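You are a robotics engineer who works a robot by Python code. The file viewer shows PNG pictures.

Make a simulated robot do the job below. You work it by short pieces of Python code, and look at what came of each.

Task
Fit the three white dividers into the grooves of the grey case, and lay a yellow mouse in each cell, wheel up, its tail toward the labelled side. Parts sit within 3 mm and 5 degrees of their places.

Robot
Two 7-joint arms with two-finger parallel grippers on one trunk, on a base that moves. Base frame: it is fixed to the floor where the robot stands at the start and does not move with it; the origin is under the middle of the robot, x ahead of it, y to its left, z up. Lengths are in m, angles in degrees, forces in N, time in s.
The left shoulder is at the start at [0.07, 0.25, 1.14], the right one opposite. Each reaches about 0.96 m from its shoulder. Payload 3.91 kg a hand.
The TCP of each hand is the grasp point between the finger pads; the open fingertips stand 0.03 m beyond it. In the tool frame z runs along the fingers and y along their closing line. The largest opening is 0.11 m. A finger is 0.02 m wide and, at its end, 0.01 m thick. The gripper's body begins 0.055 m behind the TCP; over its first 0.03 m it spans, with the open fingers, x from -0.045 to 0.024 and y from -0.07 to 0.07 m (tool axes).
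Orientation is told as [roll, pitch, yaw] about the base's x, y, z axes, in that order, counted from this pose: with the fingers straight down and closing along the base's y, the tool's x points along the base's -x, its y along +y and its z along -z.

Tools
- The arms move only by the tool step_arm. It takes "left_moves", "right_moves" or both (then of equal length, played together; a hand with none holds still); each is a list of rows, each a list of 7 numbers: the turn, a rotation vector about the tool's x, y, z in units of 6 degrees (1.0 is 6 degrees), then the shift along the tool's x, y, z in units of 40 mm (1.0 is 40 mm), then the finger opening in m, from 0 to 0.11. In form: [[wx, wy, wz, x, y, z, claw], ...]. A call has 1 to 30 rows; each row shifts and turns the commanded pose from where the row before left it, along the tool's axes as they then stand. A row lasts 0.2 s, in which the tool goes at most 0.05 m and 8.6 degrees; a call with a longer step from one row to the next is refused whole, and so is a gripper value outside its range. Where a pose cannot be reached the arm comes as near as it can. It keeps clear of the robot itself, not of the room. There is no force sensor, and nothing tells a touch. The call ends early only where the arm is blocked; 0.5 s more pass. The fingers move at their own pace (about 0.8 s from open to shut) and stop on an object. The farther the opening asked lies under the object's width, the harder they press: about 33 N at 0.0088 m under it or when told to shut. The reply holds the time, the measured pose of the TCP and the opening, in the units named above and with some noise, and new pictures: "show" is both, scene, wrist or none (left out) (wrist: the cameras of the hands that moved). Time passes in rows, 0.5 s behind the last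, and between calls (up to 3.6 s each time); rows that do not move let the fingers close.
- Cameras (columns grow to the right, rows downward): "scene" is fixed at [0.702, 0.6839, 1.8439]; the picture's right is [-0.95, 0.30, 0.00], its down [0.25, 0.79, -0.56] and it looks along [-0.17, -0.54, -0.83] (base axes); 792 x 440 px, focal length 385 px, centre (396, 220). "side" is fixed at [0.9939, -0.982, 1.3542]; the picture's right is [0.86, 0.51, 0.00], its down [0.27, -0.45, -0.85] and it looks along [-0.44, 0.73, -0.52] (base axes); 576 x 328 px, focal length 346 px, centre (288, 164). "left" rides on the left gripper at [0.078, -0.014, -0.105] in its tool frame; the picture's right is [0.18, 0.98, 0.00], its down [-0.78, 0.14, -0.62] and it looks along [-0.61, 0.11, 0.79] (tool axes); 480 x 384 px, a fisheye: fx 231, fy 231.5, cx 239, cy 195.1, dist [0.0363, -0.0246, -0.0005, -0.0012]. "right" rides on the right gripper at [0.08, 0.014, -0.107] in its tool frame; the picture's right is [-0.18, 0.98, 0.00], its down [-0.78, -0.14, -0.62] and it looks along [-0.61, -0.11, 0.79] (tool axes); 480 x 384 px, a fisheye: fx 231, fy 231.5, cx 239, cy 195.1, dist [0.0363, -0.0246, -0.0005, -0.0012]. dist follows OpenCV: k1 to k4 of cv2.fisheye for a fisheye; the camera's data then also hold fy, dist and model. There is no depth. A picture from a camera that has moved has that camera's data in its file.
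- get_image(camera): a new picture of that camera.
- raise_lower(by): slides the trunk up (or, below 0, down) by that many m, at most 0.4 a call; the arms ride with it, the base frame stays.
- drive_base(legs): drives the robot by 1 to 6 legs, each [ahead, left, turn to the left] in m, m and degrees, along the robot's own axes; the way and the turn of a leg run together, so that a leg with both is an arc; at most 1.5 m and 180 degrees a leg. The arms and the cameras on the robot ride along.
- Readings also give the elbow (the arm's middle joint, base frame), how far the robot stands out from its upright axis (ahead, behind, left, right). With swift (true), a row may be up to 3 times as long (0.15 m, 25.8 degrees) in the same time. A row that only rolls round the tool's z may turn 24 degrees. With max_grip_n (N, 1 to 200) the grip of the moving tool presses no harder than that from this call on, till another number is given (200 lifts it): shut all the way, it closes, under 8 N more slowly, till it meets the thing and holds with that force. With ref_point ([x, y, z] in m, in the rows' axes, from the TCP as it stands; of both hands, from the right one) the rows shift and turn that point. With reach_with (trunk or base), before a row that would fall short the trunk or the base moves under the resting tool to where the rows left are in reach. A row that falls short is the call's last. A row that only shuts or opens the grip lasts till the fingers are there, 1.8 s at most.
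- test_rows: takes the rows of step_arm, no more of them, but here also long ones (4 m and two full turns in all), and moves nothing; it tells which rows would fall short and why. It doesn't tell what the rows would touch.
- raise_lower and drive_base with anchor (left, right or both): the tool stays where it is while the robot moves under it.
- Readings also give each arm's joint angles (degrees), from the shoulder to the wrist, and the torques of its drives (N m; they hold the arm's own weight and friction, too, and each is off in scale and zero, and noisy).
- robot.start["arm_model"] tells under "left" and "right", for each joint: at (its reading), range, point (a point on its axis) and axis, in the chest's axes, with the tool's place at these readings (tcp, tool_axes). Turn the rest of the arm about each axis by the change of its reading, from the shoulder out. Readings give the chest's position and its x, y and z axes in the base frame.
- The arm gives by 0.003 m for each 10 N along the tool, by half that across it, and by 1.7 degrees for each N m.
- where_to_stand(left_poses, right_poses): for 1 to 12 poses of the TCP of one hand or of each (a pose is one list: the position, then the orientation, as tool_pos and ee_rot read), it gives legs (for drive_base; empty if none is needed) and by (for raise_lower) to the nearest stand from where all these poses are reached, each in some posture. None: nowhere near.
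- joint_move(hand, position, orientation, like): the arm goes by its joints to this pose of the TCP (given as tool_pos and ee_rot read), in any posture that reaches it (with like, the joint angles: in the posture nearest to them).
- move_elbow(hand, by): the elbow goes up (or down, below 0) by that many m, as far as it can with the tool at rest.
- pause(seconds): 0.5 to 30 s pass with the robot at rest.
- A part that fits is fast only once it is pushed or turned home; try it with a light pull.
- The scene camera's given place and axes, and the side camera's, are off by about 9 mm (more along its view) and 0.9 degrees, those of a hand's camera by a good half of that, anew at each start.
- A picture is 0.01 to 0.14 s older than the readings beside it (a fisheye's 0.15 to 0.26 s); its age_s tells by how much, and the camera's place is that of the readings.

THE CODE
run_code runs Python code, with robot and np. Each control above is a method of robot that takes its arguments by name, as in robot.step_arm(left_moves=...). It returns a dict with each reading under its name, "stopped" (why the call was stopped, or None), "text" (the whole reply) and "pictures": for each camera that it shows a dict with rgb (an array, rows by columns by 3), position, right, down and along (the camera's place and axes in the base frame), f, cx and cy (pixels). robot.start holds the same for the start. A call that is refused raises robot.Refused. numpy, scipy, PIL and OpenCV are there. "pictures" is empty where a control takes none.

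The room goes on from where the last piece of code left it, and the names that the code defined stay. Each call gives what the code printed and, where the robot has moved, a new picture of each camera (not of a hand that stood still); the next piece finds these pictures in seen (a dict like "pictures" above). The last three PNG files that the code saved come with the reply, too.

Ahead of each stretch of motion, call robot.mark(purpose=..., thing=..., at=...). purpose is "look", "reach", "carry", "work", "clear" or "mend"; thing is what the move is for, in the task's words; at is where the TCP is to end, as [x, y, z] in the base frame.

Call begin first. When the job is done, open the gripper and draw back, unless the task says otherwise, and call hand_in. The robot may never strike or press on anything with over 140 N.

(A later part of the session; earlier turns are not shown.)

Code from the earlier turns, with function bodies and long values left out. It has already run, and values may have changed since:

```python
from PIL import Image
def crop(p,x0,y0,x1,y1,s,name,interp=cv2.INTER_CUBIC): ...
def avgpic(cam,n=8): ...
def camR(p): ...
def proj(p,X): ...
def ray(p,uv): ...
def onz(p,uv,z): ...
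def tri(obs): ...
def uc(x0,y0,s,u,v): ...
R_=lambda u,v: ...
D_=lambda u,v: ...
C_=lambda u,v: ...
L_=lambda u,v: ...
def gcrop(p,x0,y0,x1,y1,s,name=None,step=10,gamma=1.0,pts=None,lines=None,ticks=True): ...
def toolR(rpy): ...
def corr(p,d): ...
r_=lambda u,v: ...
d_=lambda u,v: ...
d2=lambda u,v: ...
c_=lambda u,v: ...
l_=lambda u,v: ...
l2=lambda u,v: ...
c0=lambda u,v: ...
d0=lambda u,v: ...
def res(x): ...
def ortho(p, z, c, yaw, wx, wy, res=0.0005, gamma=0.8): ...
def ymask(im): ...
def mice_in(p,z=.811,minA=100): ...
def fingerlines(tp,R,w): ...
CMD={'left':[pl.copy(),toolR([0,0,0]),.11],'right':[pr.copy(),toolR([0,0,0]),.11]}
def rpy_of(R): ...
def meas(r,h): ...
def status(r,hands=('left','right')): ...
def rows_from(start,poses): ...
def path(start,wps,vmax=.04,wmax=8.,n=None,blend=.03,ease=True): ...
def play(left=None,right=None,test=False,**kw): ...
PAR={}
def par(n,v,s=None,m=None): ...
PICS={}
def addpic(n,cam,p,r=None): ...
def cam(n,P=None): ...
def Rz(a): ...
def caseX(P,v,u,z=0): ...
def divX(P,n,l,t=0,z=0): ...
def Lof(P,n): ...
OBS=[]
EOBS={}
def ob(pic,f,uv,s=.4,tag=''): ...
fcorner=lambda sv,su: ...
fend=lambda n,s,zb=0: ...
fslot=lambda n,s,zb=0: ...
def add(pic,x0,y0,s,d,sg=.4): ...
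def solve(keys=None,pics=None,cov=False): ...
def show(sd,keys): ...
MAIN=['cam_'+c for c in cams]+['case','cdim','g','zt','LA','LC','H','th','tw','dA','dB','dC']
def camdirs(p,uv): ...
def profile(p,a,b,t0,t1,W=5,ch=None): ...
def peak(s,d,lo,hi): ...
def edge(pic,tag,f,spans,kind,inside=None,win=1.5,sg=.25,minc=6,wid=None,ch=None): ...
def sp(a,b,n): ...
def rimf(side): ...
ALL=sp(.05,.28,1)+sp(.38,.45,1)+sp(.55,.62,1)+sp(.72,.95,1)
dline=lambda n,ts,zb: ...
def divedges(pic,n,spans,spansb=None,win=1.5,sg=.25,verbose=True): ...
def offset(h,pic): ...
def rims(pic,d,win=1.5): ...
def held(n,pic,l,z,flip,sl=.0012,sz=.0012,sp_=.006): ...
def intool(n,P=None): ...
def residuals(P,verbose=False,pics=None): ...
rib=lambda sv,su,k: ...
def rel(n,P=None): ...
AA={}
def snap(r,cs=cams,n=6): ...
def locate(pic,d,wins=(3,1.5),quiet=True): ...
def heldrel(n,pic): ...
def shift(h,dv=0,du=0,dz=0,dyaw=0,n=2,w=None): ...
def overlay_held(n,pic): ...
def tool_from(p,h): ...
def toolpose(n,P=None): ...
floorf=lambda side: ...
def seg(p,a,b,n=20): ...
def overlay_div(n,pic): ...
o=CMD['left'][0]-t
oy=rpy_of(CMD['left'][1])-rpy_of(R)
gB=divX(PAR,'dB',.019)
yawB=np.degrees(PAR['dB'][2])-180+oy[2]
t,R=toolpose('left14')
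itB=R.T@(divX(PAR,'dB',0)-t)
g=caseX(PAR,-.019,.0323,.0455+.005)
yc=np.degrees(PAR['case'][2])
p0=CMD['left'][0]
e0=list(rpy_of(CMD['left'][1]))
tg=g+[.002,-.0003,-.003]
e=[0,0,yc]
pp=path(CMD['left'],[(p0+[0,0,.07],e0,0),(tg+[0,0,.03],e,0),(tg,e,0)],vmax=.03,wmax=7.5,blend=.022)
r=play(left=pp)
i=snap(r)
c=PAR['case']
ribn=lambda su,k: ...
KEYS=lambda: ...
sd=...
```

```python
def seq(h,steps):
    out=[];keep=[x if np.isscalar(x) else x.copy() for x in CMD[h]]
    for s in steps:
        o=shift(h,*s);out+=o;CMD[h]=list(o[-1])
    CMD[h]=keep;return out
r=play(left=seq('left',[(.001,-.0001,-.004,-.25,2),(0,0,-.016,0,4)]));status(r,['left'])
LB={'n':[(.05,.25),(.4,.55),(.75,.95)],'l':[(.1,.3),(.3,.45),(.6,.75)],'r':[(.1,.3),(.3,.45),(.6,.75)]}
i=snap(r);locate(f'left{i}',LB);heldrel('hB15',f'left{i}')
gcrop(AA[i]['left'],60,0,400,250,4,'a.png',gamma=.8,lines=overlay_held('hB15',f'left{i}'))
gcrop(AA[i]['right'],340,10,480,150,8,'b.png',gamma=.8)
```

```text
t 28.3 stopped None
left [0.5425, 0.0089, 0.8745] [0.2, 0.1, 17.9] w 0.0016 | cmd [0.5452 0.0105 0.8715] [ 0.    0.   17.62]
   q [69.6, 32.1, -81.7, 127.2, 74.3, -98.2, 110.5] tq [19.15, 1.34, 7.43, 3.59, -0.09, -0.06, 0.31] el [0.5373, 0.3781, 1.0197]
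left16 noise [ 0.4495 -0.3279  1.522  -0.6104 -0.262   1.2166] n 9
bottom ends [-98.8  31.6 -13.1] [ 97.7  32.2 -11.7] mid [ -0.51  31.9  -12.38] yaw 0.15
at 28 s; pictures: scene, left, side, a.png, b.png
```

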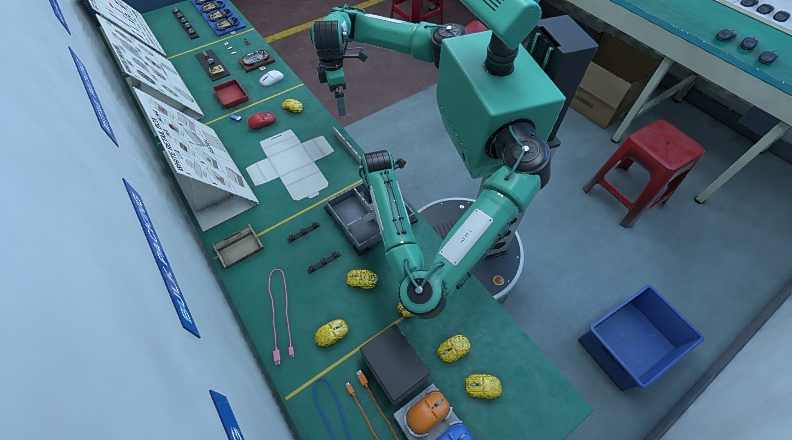

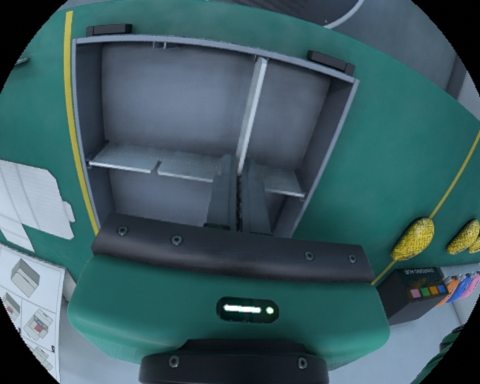

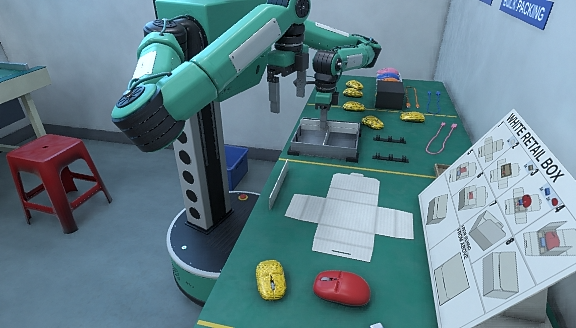

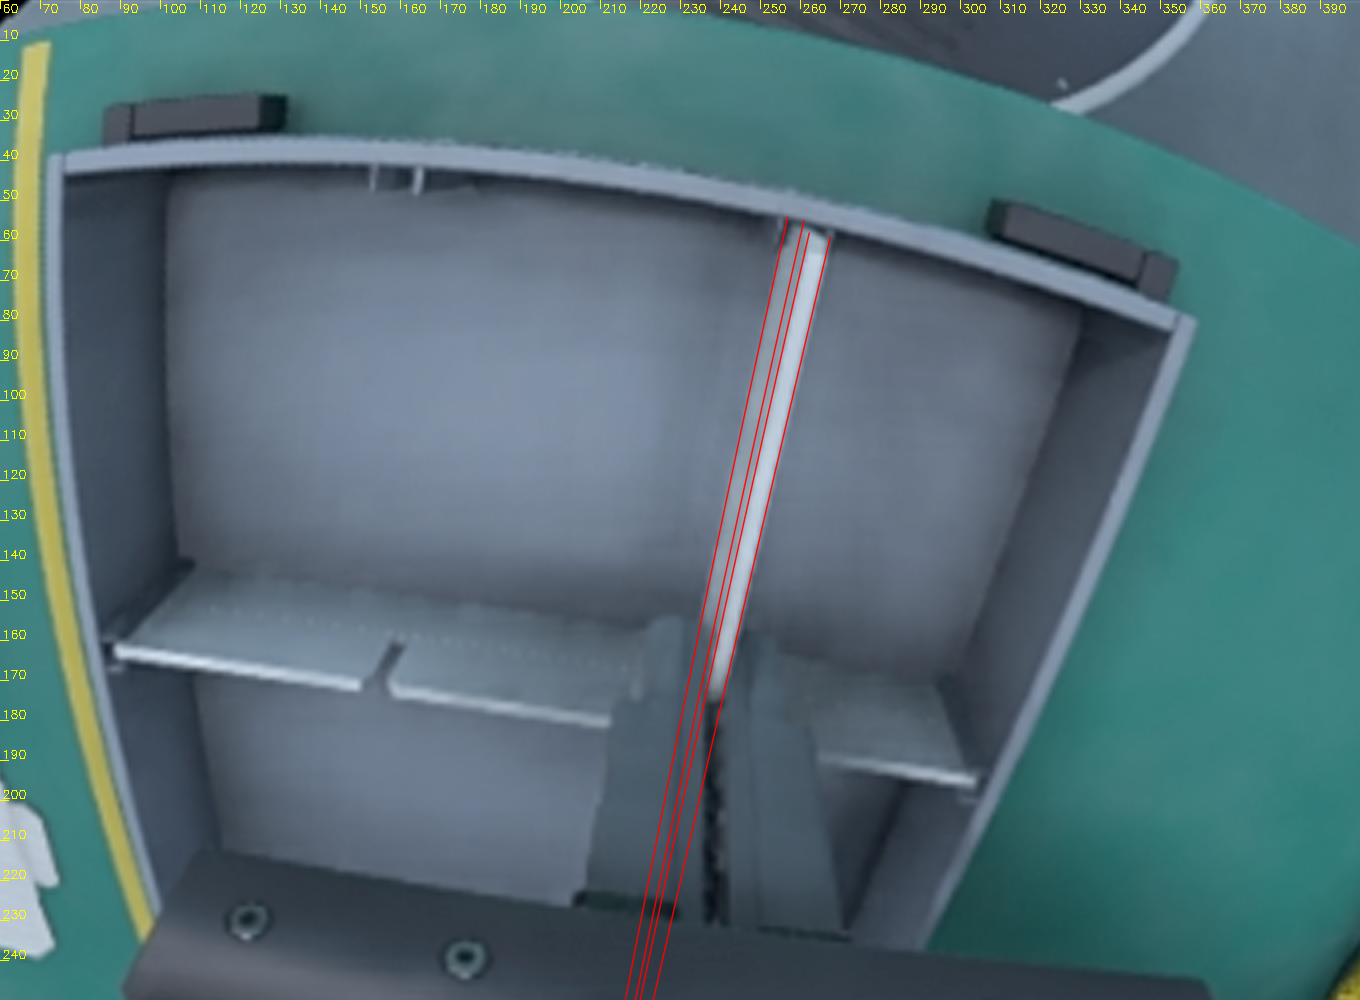

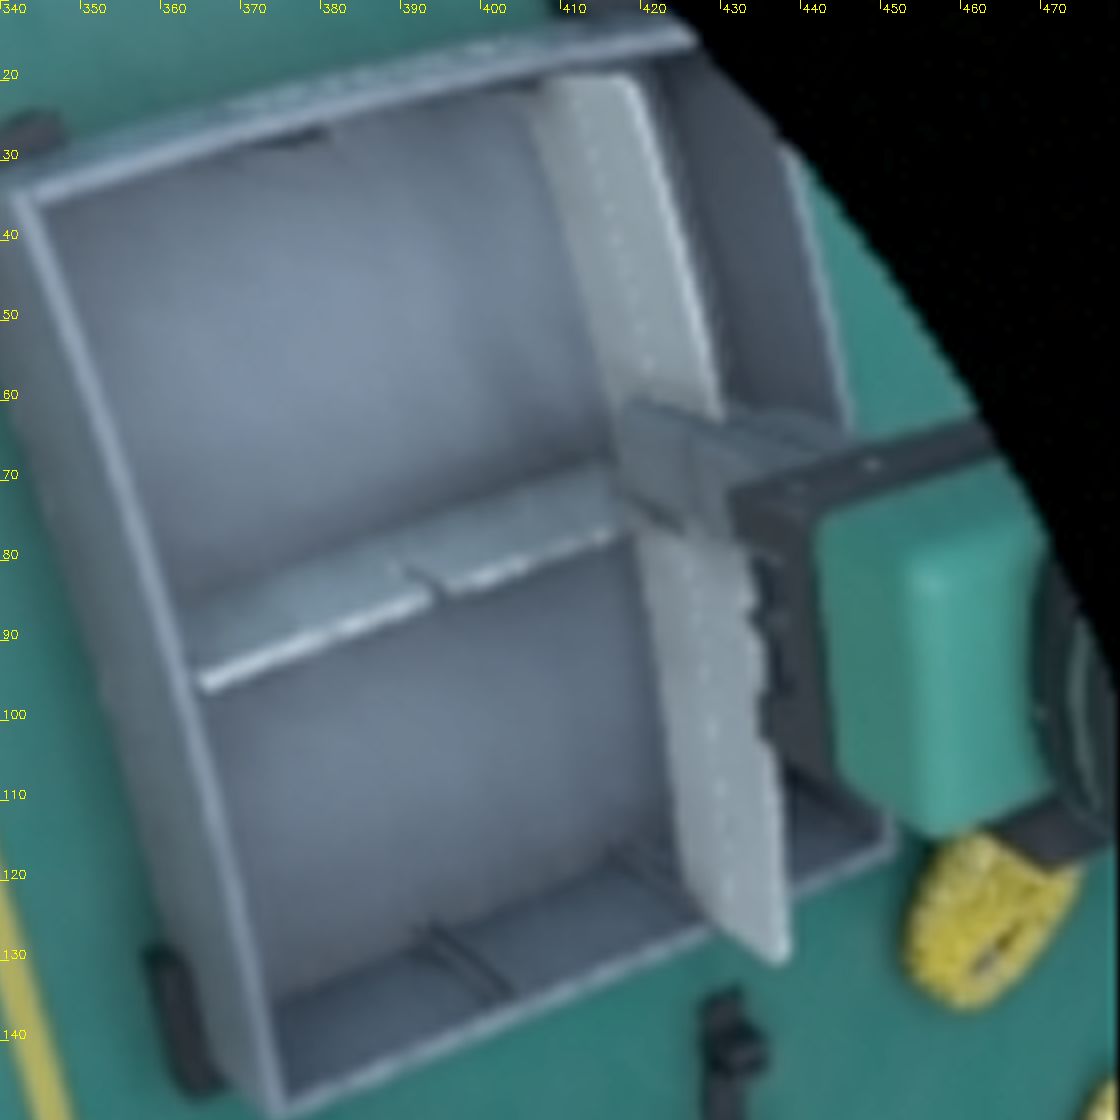

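```python
robot.mark(purpose='work',thing='second white divider',at=[float(g[0]),float(g[1]),.849])
r=play(left=seq('left',[(.0003,.0002,-.015,-.05,4)]));status(r,['left'])
i=snap(r,['left'],3);locate(f'left{i}',LB);m,y=heldrel('hB15',f'left{i}')
if m[2]<-.0255:
    r=play(left=seq('left',[(0,0,-.0398-m[2]-.004,0,4)]));status(r,['left'])
    i=snap(r);locate(f'left{i}',LB);m,y=heldrel('hB15',f'left{i}')
    gcrop(AA[i]['right'],340,10,480,150,8,'b.png',gamma=.8)
gcrop(AA[i]['left'],40,0,400,250,4,'a.png',gamma=.8,lines=overlay_held('hB15',f'left{i}'))
```

```text
t 29.4 stopped None
left [0.5427, 0.01, 0.8586] [0.1, 0.1, 17.8] w 0.0016 | cmd [0.5454 0.0108 0.8565] [ 0.    0.   17.57]
   q [68.1, 32.5, -82.9, 126.7, 72.1, -97.0, 109.7] tq [17.95, 2.78, 7.52, 3.91, -0.3, -0.33, 0.22] el [0.5334, 0.3778, 1.0094]
left17 noise [-0.4893  0.9459  0.484   0.2802  0.1756  0.3871] n 5
bottom ends [-98.6  33.  -30.5] [ 97.9  33.3 -28.8] mid [ -0.31  33.15 -29.65] yaw 0.08
t 30.5 stopped None
left [0.5431, 0.0102, 0.8491] [0.2, 0.4, 17.8] w 0.0016 | cmd [0.5454 0.0108 0.8423] [ 0.    0.   17.57]
   q [67.3, 32.6, -84.1, 125.8, 71.0, -95.6, 109.0] tq [14.24, 2.3, 4.02, 2.95, -0.43, 0.23, 0.26] el [0.5302, 0.3818, 1.0091]
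left18 noise [-0.7588  0.7546 -1.2394  0.7028  0.4781 -0.2008] n 8
bottom ends [-98.7  32.6 -40.2] [ 97.8  32.7 -40.2] mid [ -0.44  32.63 -40.22] yaw 0.05
at 31 s; pictures: scene, left, side, b.png, a.png
```

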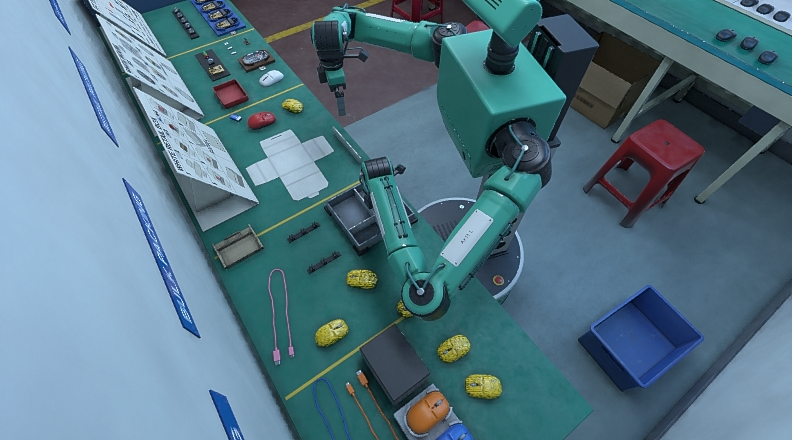

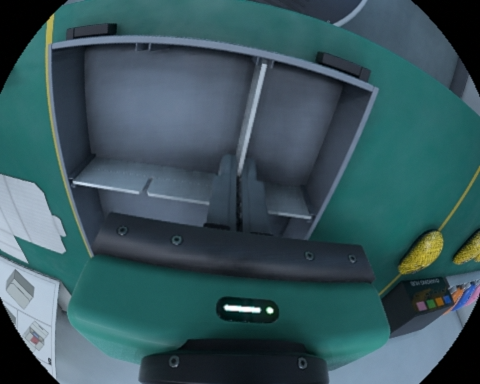

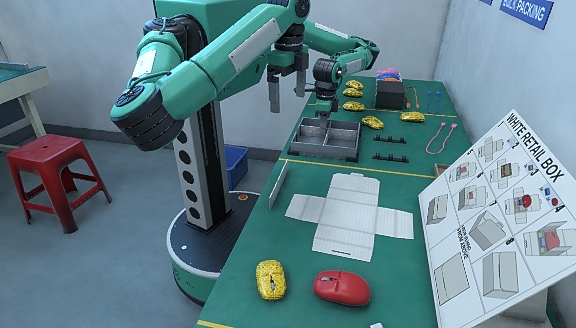

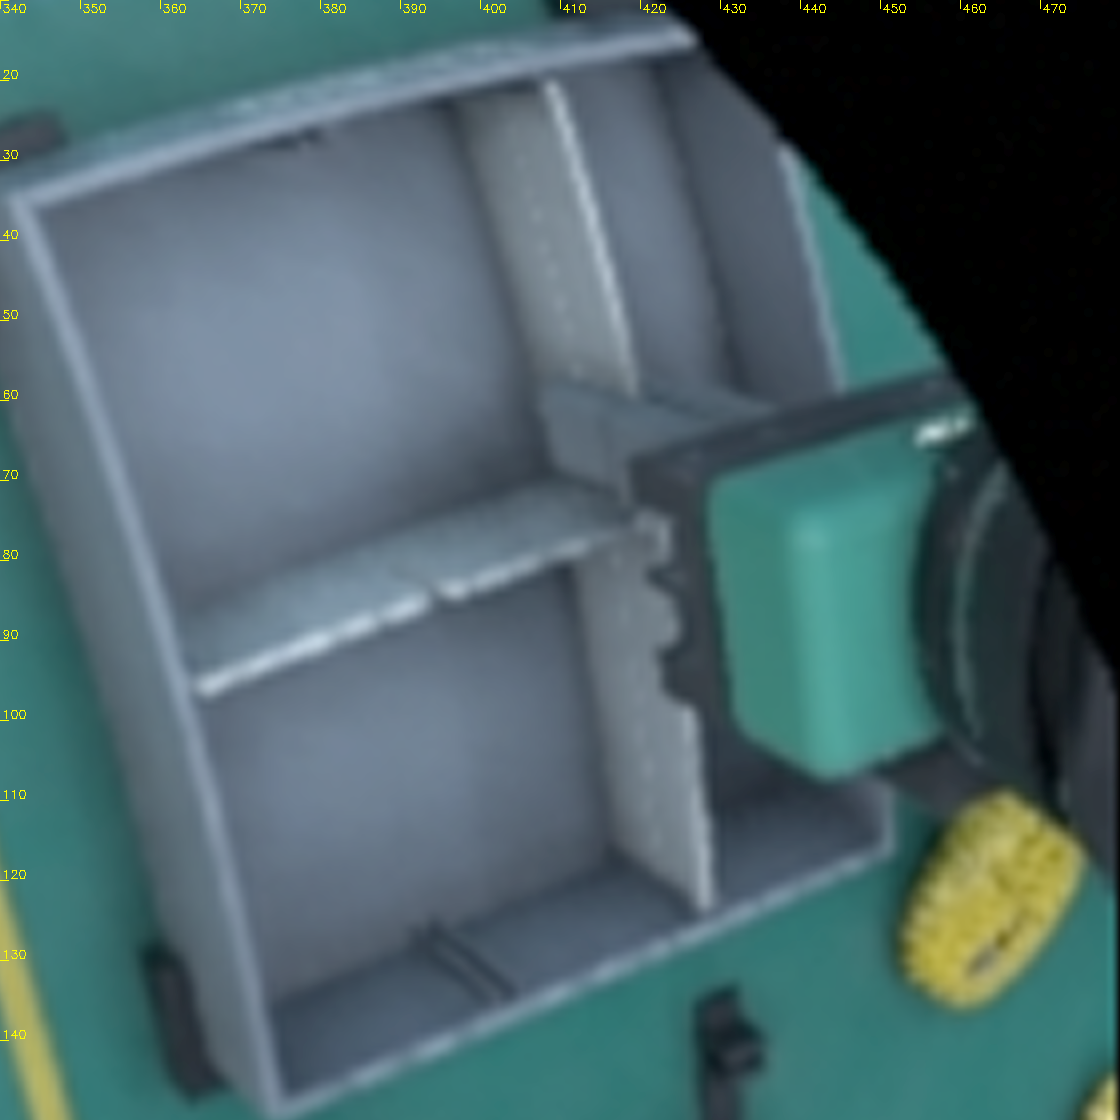

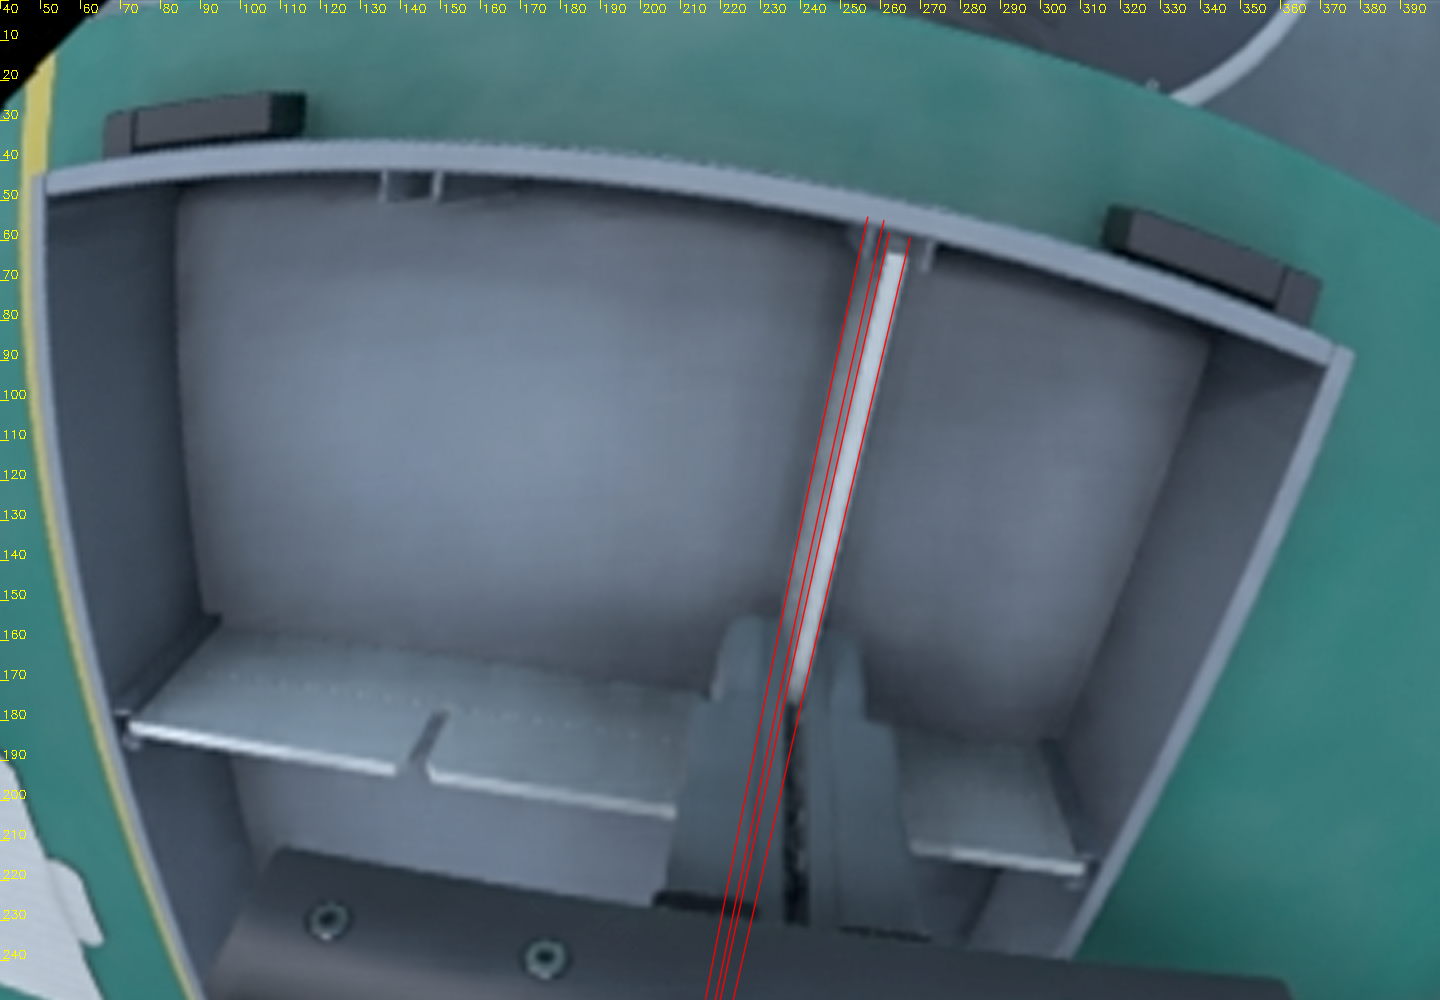

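```python
r=play(left=seq('left',[(0,0,.0085,0,3)]));status(r,['left'])
i=snap(r,['left'],4);locate(f'left{i}',LB);m,y=heldrel('hB15',f'left{i}')
a=gcrop(AA[i]['left'],60,30,300,230,3,gamma=.8);b=gcrop(AA[i-1]['left'],60,30,300,230,3,gamma=.8)
Image.fromarray(np.hstack([b,a])).save('a.png')
```

```text
t 31.6 stopped None
left [0.5424, 0.0118, 0.8528] [0.1, 0.3, 17.9] w 0.0016 | cmd [0.5454 0.0108 0.8508] [ 0.    0.   17.57]
   q [67.6, 32.7, -83.7, 126.2, 71.4, -96.0, 109.3] tq [19.64, 1.97, 7.74, 3.72, -0.51, -0.3, 0.37] el [0.5325, 0.3825, 1.0113]
left19 noise [ 0.2436  0.4337  0.1995  0.1267  0.029  -0.0434] n 5
bottom ends [-98.7  32.3 -36.2] [ 97.8  32.2 -35.9] mid [ -0.49  32.24 -36.08] yaw -0.01
at 32 s; pictures: scene, left, side, a.png
```

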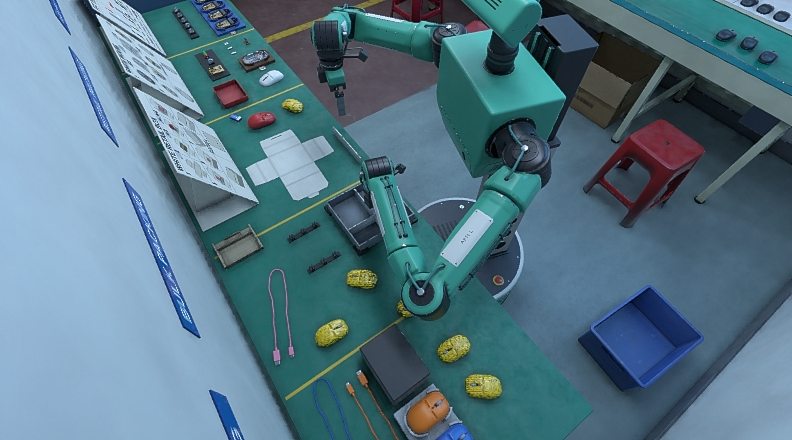

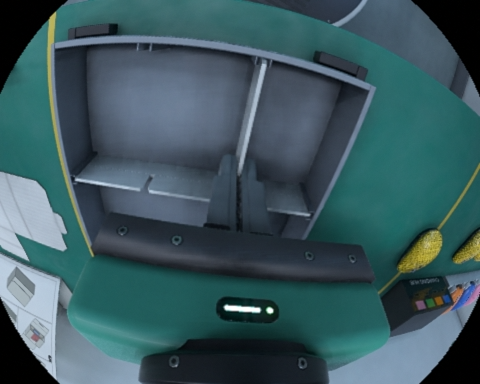

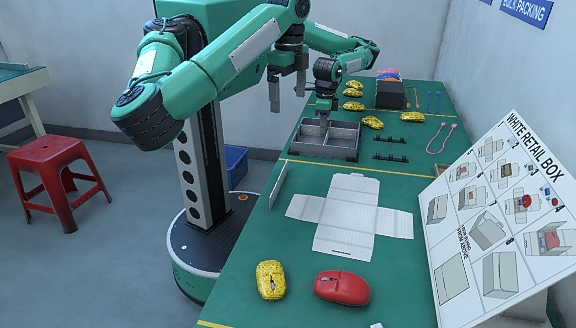

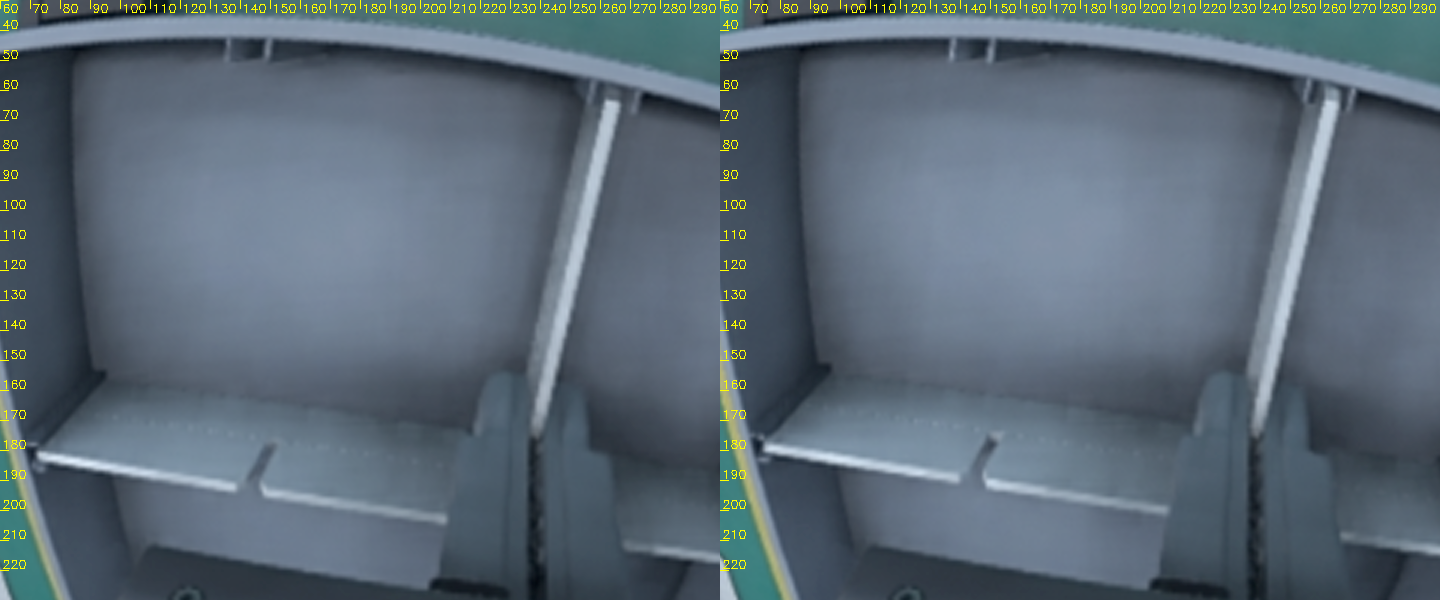

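```python
dn=shift('left',0,0,-.007,0,n=2);p0,R0_,_=dn[-1];e0=list(rpy_of(R0_))
r=play(left=dn+[(p0,R0_,0.),(p0,R0_,.022)])
gA=divX(PAR,'dA',.019);yawA=np.degrees(PAR['dA'][2])-180
robot.mark(purpose='reach',thing='third white divider',at=[float(gA[0]),float(gA[1]),.847])
M1=np.array([.655,.2015])
ppl=path(CMD['left'],[(p0+[0,0,.08],e0,.025),(np.r_[M1,.93]+[.002,0,0],[0,0,-26],.075),(np.r_[M1,.90]+[.002,0,0],[0,0,-26],.08)],vmax=.035,blend=.025)
pre=np.r_[gA[:2],.895]
ppr=path(CMD['right'],[(pre+[0,0,.04],[0,0,yawA+5],.045),(pre,[0,0,yawA],.04)],vmax=.035,n=max(len(ppl),13))
print(len(ppl),len(ppr))
t=play(left=ppl,right=ppr,test=True)
if 'every row' in t['text']:
    r=play(left=ppl,right=ppr);status(r)
    i=snap(r);print(i)
    gcrop(AA[i]['right'],60,0,420,270,4,'a.png',gamma=.8,lines=overlay_div('dA',f'right{i}'))
    gcrop(AA[i]['left'],0,0,400,250,4,'b.png',gamma=.8)
```

```text
12 13
every row is in reach
t 36.6 stopped None
left [0.654, 0.2026, 0.9009] [0.1, 0.1, -25.9] w 0.0795 | cmd [0.657  0.2015 0.9   ] [  0.   0. -26.]
   q [72.8, 56.5, -76.5, 115.6, 80.9, -93.2, 31.8] tq [17.89, 4.4, 8.66, 2.48, -0.02, -0.18, 0.32] el [0.4361, 0.5018, 1.0755]
right [0.5678, -0.3016, 0.8965] [0.1, -0.1, -72.0] w 0.041 | cmd [ 0.5684 -0.3032  0.895 ] [  0.     0.   -72.15]
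   q [74.2, 58.1, -81.9, 130.6, -100.1, 91.3, -36.0] tq [13.96, 1.6, 9.29, 1.88, 0.08, -0.15, 0.03] el [0.4286, -0.6483, 1.0825]
20
at 37 s; pictures: scene, right, left, side, a.png, b.png
```

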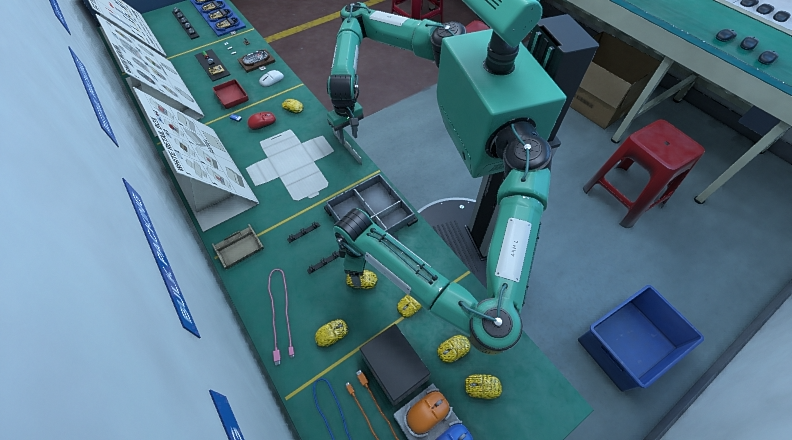

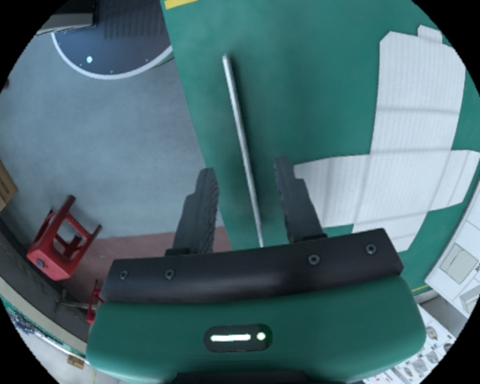

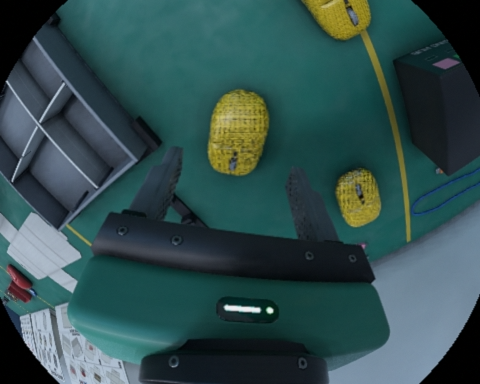

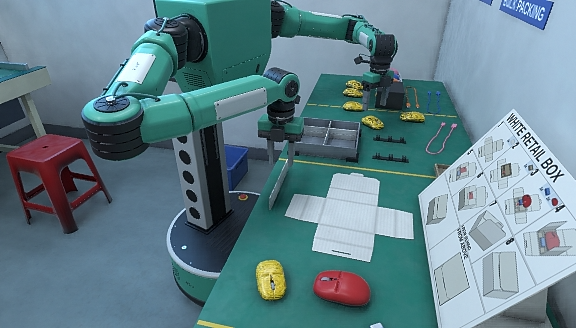

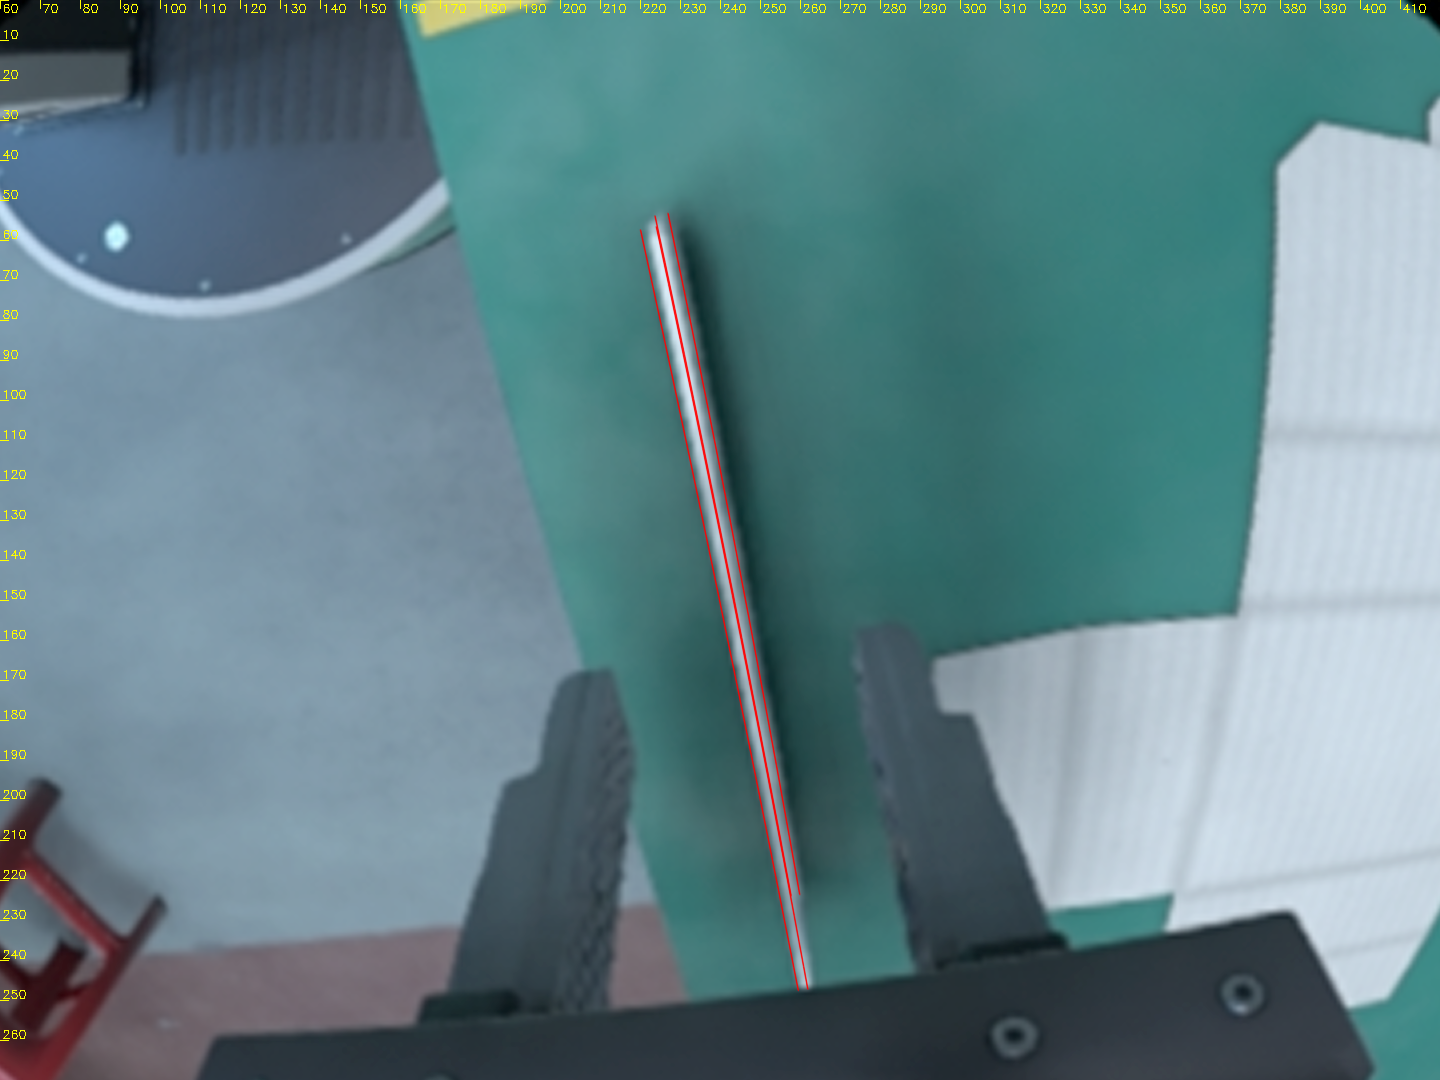

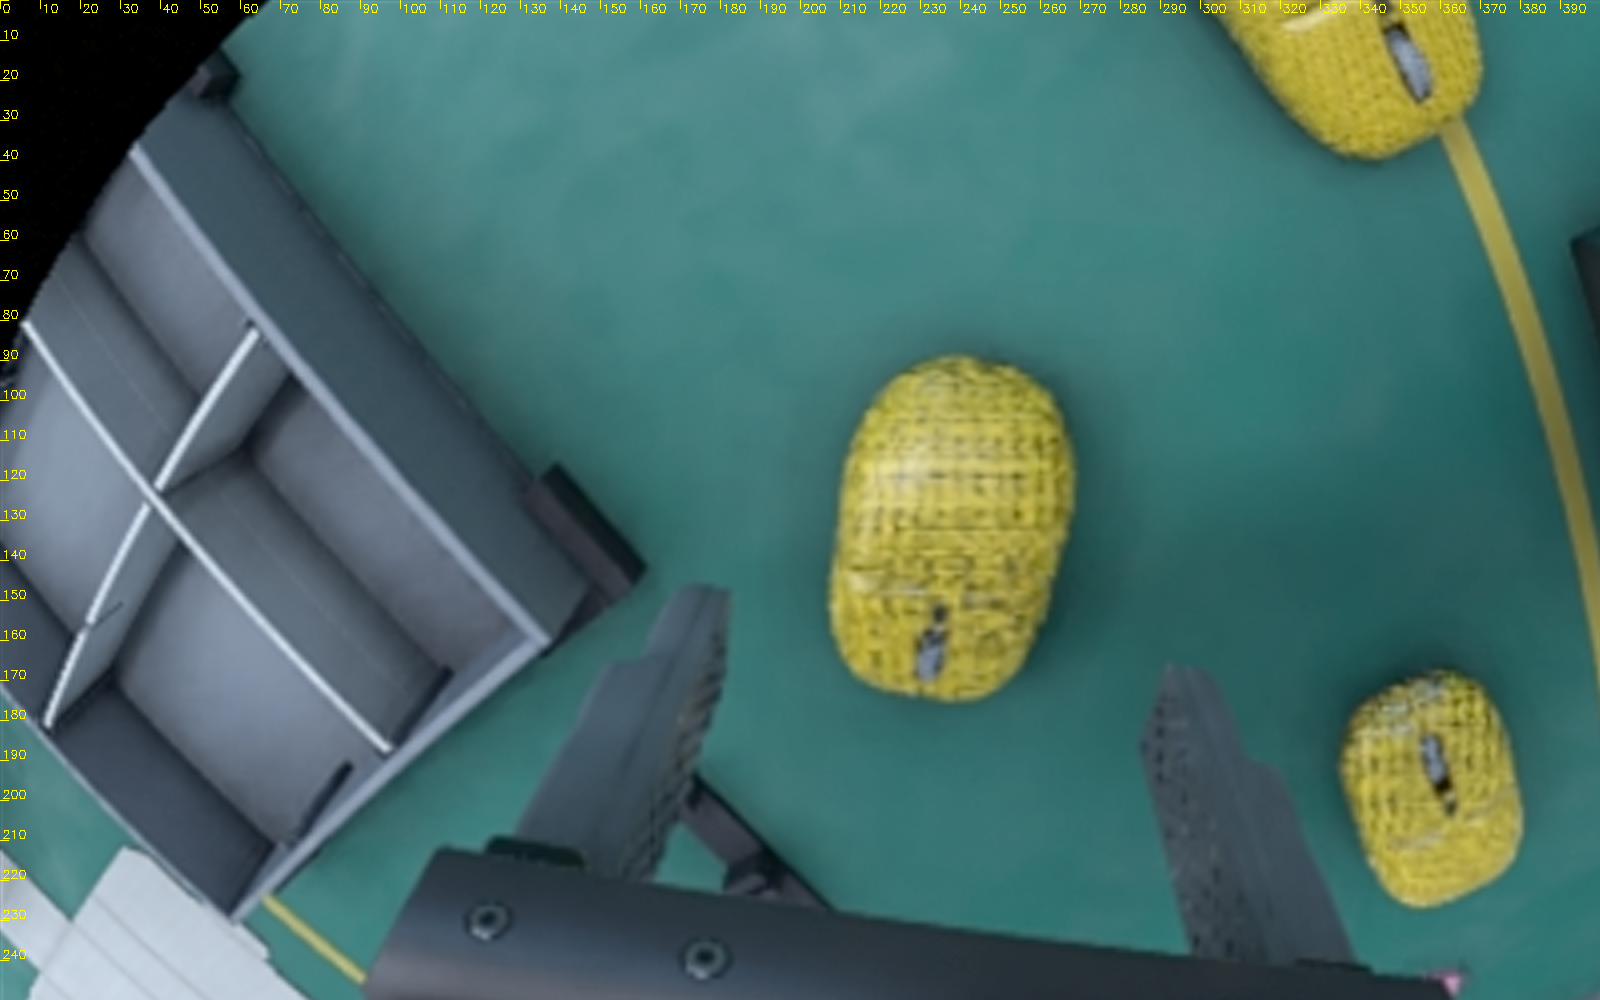

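```python
par('ftip',[.009,.03,0],[.002,.001,.001])
def ftip(pic,s):
    w=PICS[pic]['r'][PICS[pic]['cam']+'_gripper_width']
    def f(P):
        t,R=toolpose(pic,P);return t+R@[P['ftip'][0],s*(w/2+P['ftip'][2]),P['ftip'][1]]
    return f
for pic,a,b in[('right20',(60+612/4,668/4),(60+858/4,627/4)),('left13',(837/4,603/4),(1067/4,648/4)),('left20',(730/4,590/4),(1168/4,664/4)),('left0',(978/6,10+822/6),l2(503,550)[1]),('right0',r_(137,580)[1],r_(912,458)[1])]:
    ob(pic,ftip(pic,-1),a,.6,'f-');ob(pic,ftip(pic,1),b,.6,'f+')
add('right20',60,0,4,{'k1':(932,660),'k3':(1238,615)},.5)
ob('right20',lambda P:divX(P,'dA',P['LA'][0]/2,0,-.0015),[60+654/4,219/4],.7,'end')
print(edge('right20','Aridge',dline('dA',0,0),sp(.15,.96,6),'ridge',wid=.003,win=2))
rims('left20',{'l':[(.1,.3),(.3,.45),(.6,.75),(.75,.95)],'f':[(.05,.28),(.4,.6),(.75,.95)]},2)
sd=solve(KEYS()+['p_k1','p_k3']);print(edge('right20','Aridge',dline('dA',0,0),sp(.15,.96,6),'ridge',wid=.003));sd=solve(KEYS()+['p_k1','p_k3'])
show(sd,['cam_left','cam_right','case','dA','ftip','n_right20','n_left20']);_=residuals(PAR,.5,pics=['right20','left20','left13','right0'])
t,R=toolpose('right20');gA=divX(PAR,'dA',.019);print(R.T@(gA-t),CMD['right'][0]-t,rpy_of(R))
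```

```text
[(np.float64(1.03), np.float64(0.96)), (np.float64(1.25), np.float64(0.94)), (np.float64(1.38), np.float64(0.9)), (np.float64(1.55), np.float64(0.91))]
left20 l [[-0.7, 1.06], [-0.79, 1.02], [-0.86, 1.08], [-0.88, 1.08]]
left20 f [[-0.15, 1.12], [-0.16, 1.11], [-0.14, 1.09]]
cost 189.1 1038
[(np.float64(-0.11), np.float64(0.94)), (np.float64(-0.01), np.float64(0.93)), (np.float64(-0.03), np.float64(0.9)), (np.float64(0.0), np.float64(0.9))]
cost 189.1 1038
cam_left [ 0.001   0.0005 -0.0155 -0.0016  0.0061 -0.0107] +- [0.0003 0.0004 0.0004 0.0009 0.0011 0.0009]
cam_right [-0.0032 -0.0043 -0.0053 -0.0024 -0.0064  0.0007] +- [0.0004 0.0006 0.0006 0.0016 0.0014 0.0012]
case [ 0.5703 -0.0148 17.8892  0.844 ] +- [0.0002 0.0002 0.0496 0.0005]
dA [  0.574   -0.3212 107.8726   0.8398  -0.0627   0.0485] +- [0.0003 0.0005 0.1335 0.0008 0.1678 0.1677]
ftip [0.0087 0.0307 0.0012] +- [0.0005 0.0009 0.0003]
n_right20 [ 0.0004  0.0001 -0.0008  0.0003  0.0005  0.0003] +- [0.0003 0.0004 0.0007 0.0015 0.0015 0.0014]
n_left20 [ 0.0001 -0.0004  0.0003 -0.0004 -0.0001  0.0001] +- [0.0003 0.0004 0.0005 0.0015 0.0014 0.0012]
right0 {'dA_l': (-0.3, -0.5), 'dB_l': (0.4, -0.8), 'dC_lb': (-1.4, -0.6), 'k3': (0.6, 0.3), 'sA_b': (-0.0, 0.8)}
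left13 {'end': (0.5, 1.2), 'f-': (0.5, 1.0), 'f+': (-0.0, -0.5)}
right20 {'f-': (-1.1, 0.7), 'f+': (-0.8, 1.2), 'k1': (0.1, -0.7), 'k3': (-0.8, -0.2), 'end': (0.1, 0.9)}
left20 {}
[-0.0006 -0.0001  0.0566] [ 0.0003 -0.0007 -0.0014] [  0.0257   0.0478 -72.0749]
at 37 s; pictures: none, as the robot has not moved
```

```python
o=CMD['right'][0]-t;oy=rpy_of(CMD['right'][1])-rpy_of(R);yawA=np.degrees(PAR['dA'][2])-180+oy[2]
tg=np.r_[gA[:2],.8475]+o-R[:,1]*.0004
pp=path(CMD['right'],[(tg+[0,0,.028],[0,0,yawA],.028),(tg,[0,0,yawA],.018)],vmax=.02,blend=.008)
r=play(right=pp+[(pp[-1][0],pp[-1][1],0.0)]);status(r,['right'])
i=snap(r);print(i)
gcrop(AA[i]['right'],120,0,380,270,5,'a.png',gamma=.8,lines=overlay_div('dA',f'right{i}'))
```

```text
t 38.5 stopped None
right [0.5681, -0.3031, 0.8474] [-0.3, 0.0, -72.0] w 0.0014 | cmd [ 0.5681 -0.3039  0.8461] [  0.    0.  -72.2]
   q [69.2, 57.6, -84.8, 128.7, -106.3, 87.4, -36.9] tq [13.08, 3.76, 9.24, 2.65, 0.04, -0.27, -0.16] el [0.4271, -0.6475, 1.0617]
21
at 39 s; pictures: scene, right, side, a.png
```

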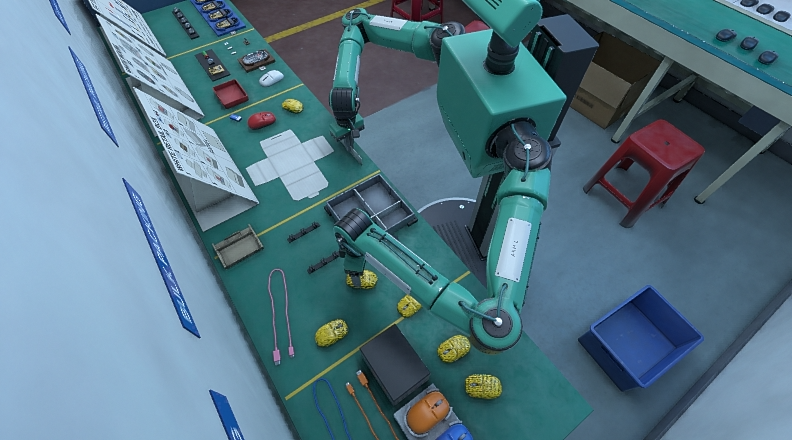

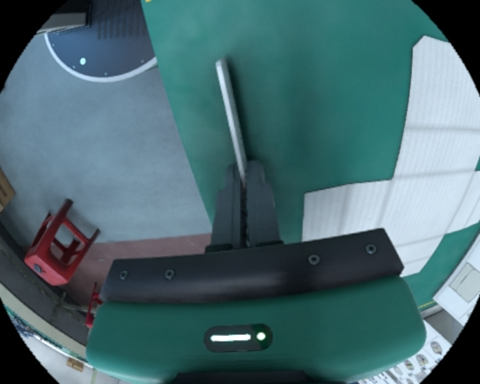

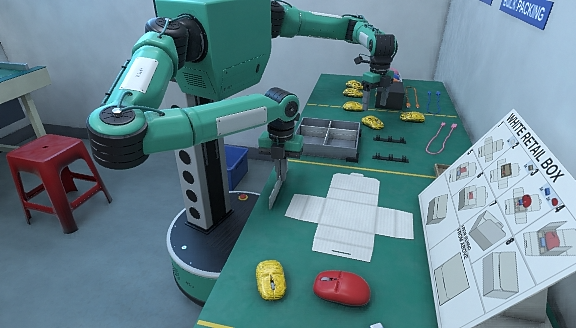

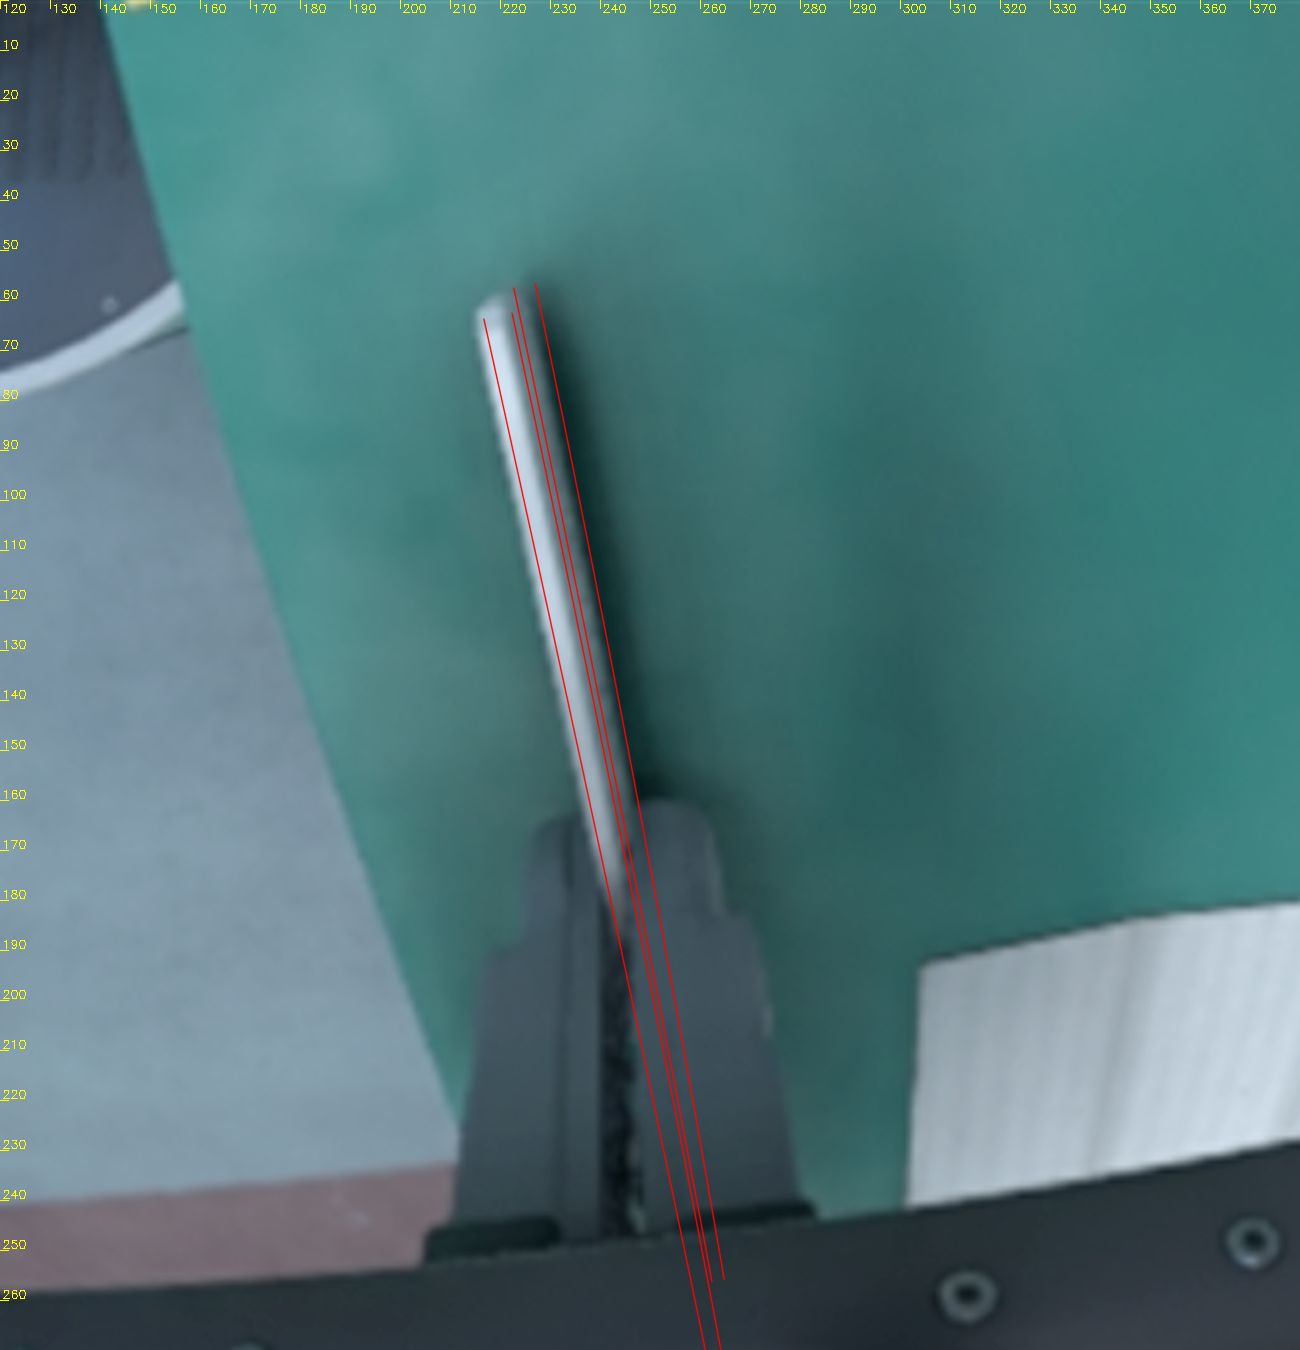

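```python
t,R=toolpose('right21');itA=R.T@(divX(PAR,'dA',0)-t);print(itA,CMD['right'][0]-t)
g=caseX(PAR,itA[0],-.0321,itA[2]+.038+.005);yc=np.degrees(PAR['case'][2])
robot.mark(purpose='carry',thing='third white divider',at=[float(g[0]),float(g[1]),.849])
p0=CMD['right'][0];e0=list(rpy_of(CMD['right'][1]));tg=g+[.0003,-.0007,-.001];e=[0,0,yc-.1]
pp=path(CMD['right'],[(p0+[0,0,.075],e0,0),(tg+[0,0,.03],e,0),(tg,e,0)],vmax=.03,wmax=7.5,blend=.022)
t_=play(right=pp,test=True)
if 'every row' in t_['text']:
    r=play(right=pp);status(r,['right'])
    i=snap(r);print(i)
    gcrop(AA[i]['right'],60,0,460,280,4,'a.png',gamma=.8)
    gcrop(AA[i]['left'],0,20,150,240,6,'b.png',gamma=.8)
    gcrop(AA[i]['side'],280,80,380,170,12,'c.png',gamma=.8)
```

```text
[-0.02    0.0011  0.0078] [ 0.0013 -0.0014 -0.0015]
every row is in reach
t 43.1 stopped None
right [0.5606, -0.0519, 0.8933] [0.0, 0.2, 17.8] w 0.0013 | cmd [ 0.5614 -0.0522  0.8938] [ 0.    0.   17.79]
   q [78.9, 17.8, -87.7, 116.3, -100.0, 93.7, -99.8] tq [18.8, -0.7, 11.15, 2.52, 0.07, -0.17, -0.13] el [0.5874, -0.4209, 1.0647]
22
at 43 s; pictures: scene, right, side, a.png, b.png, c.png
```

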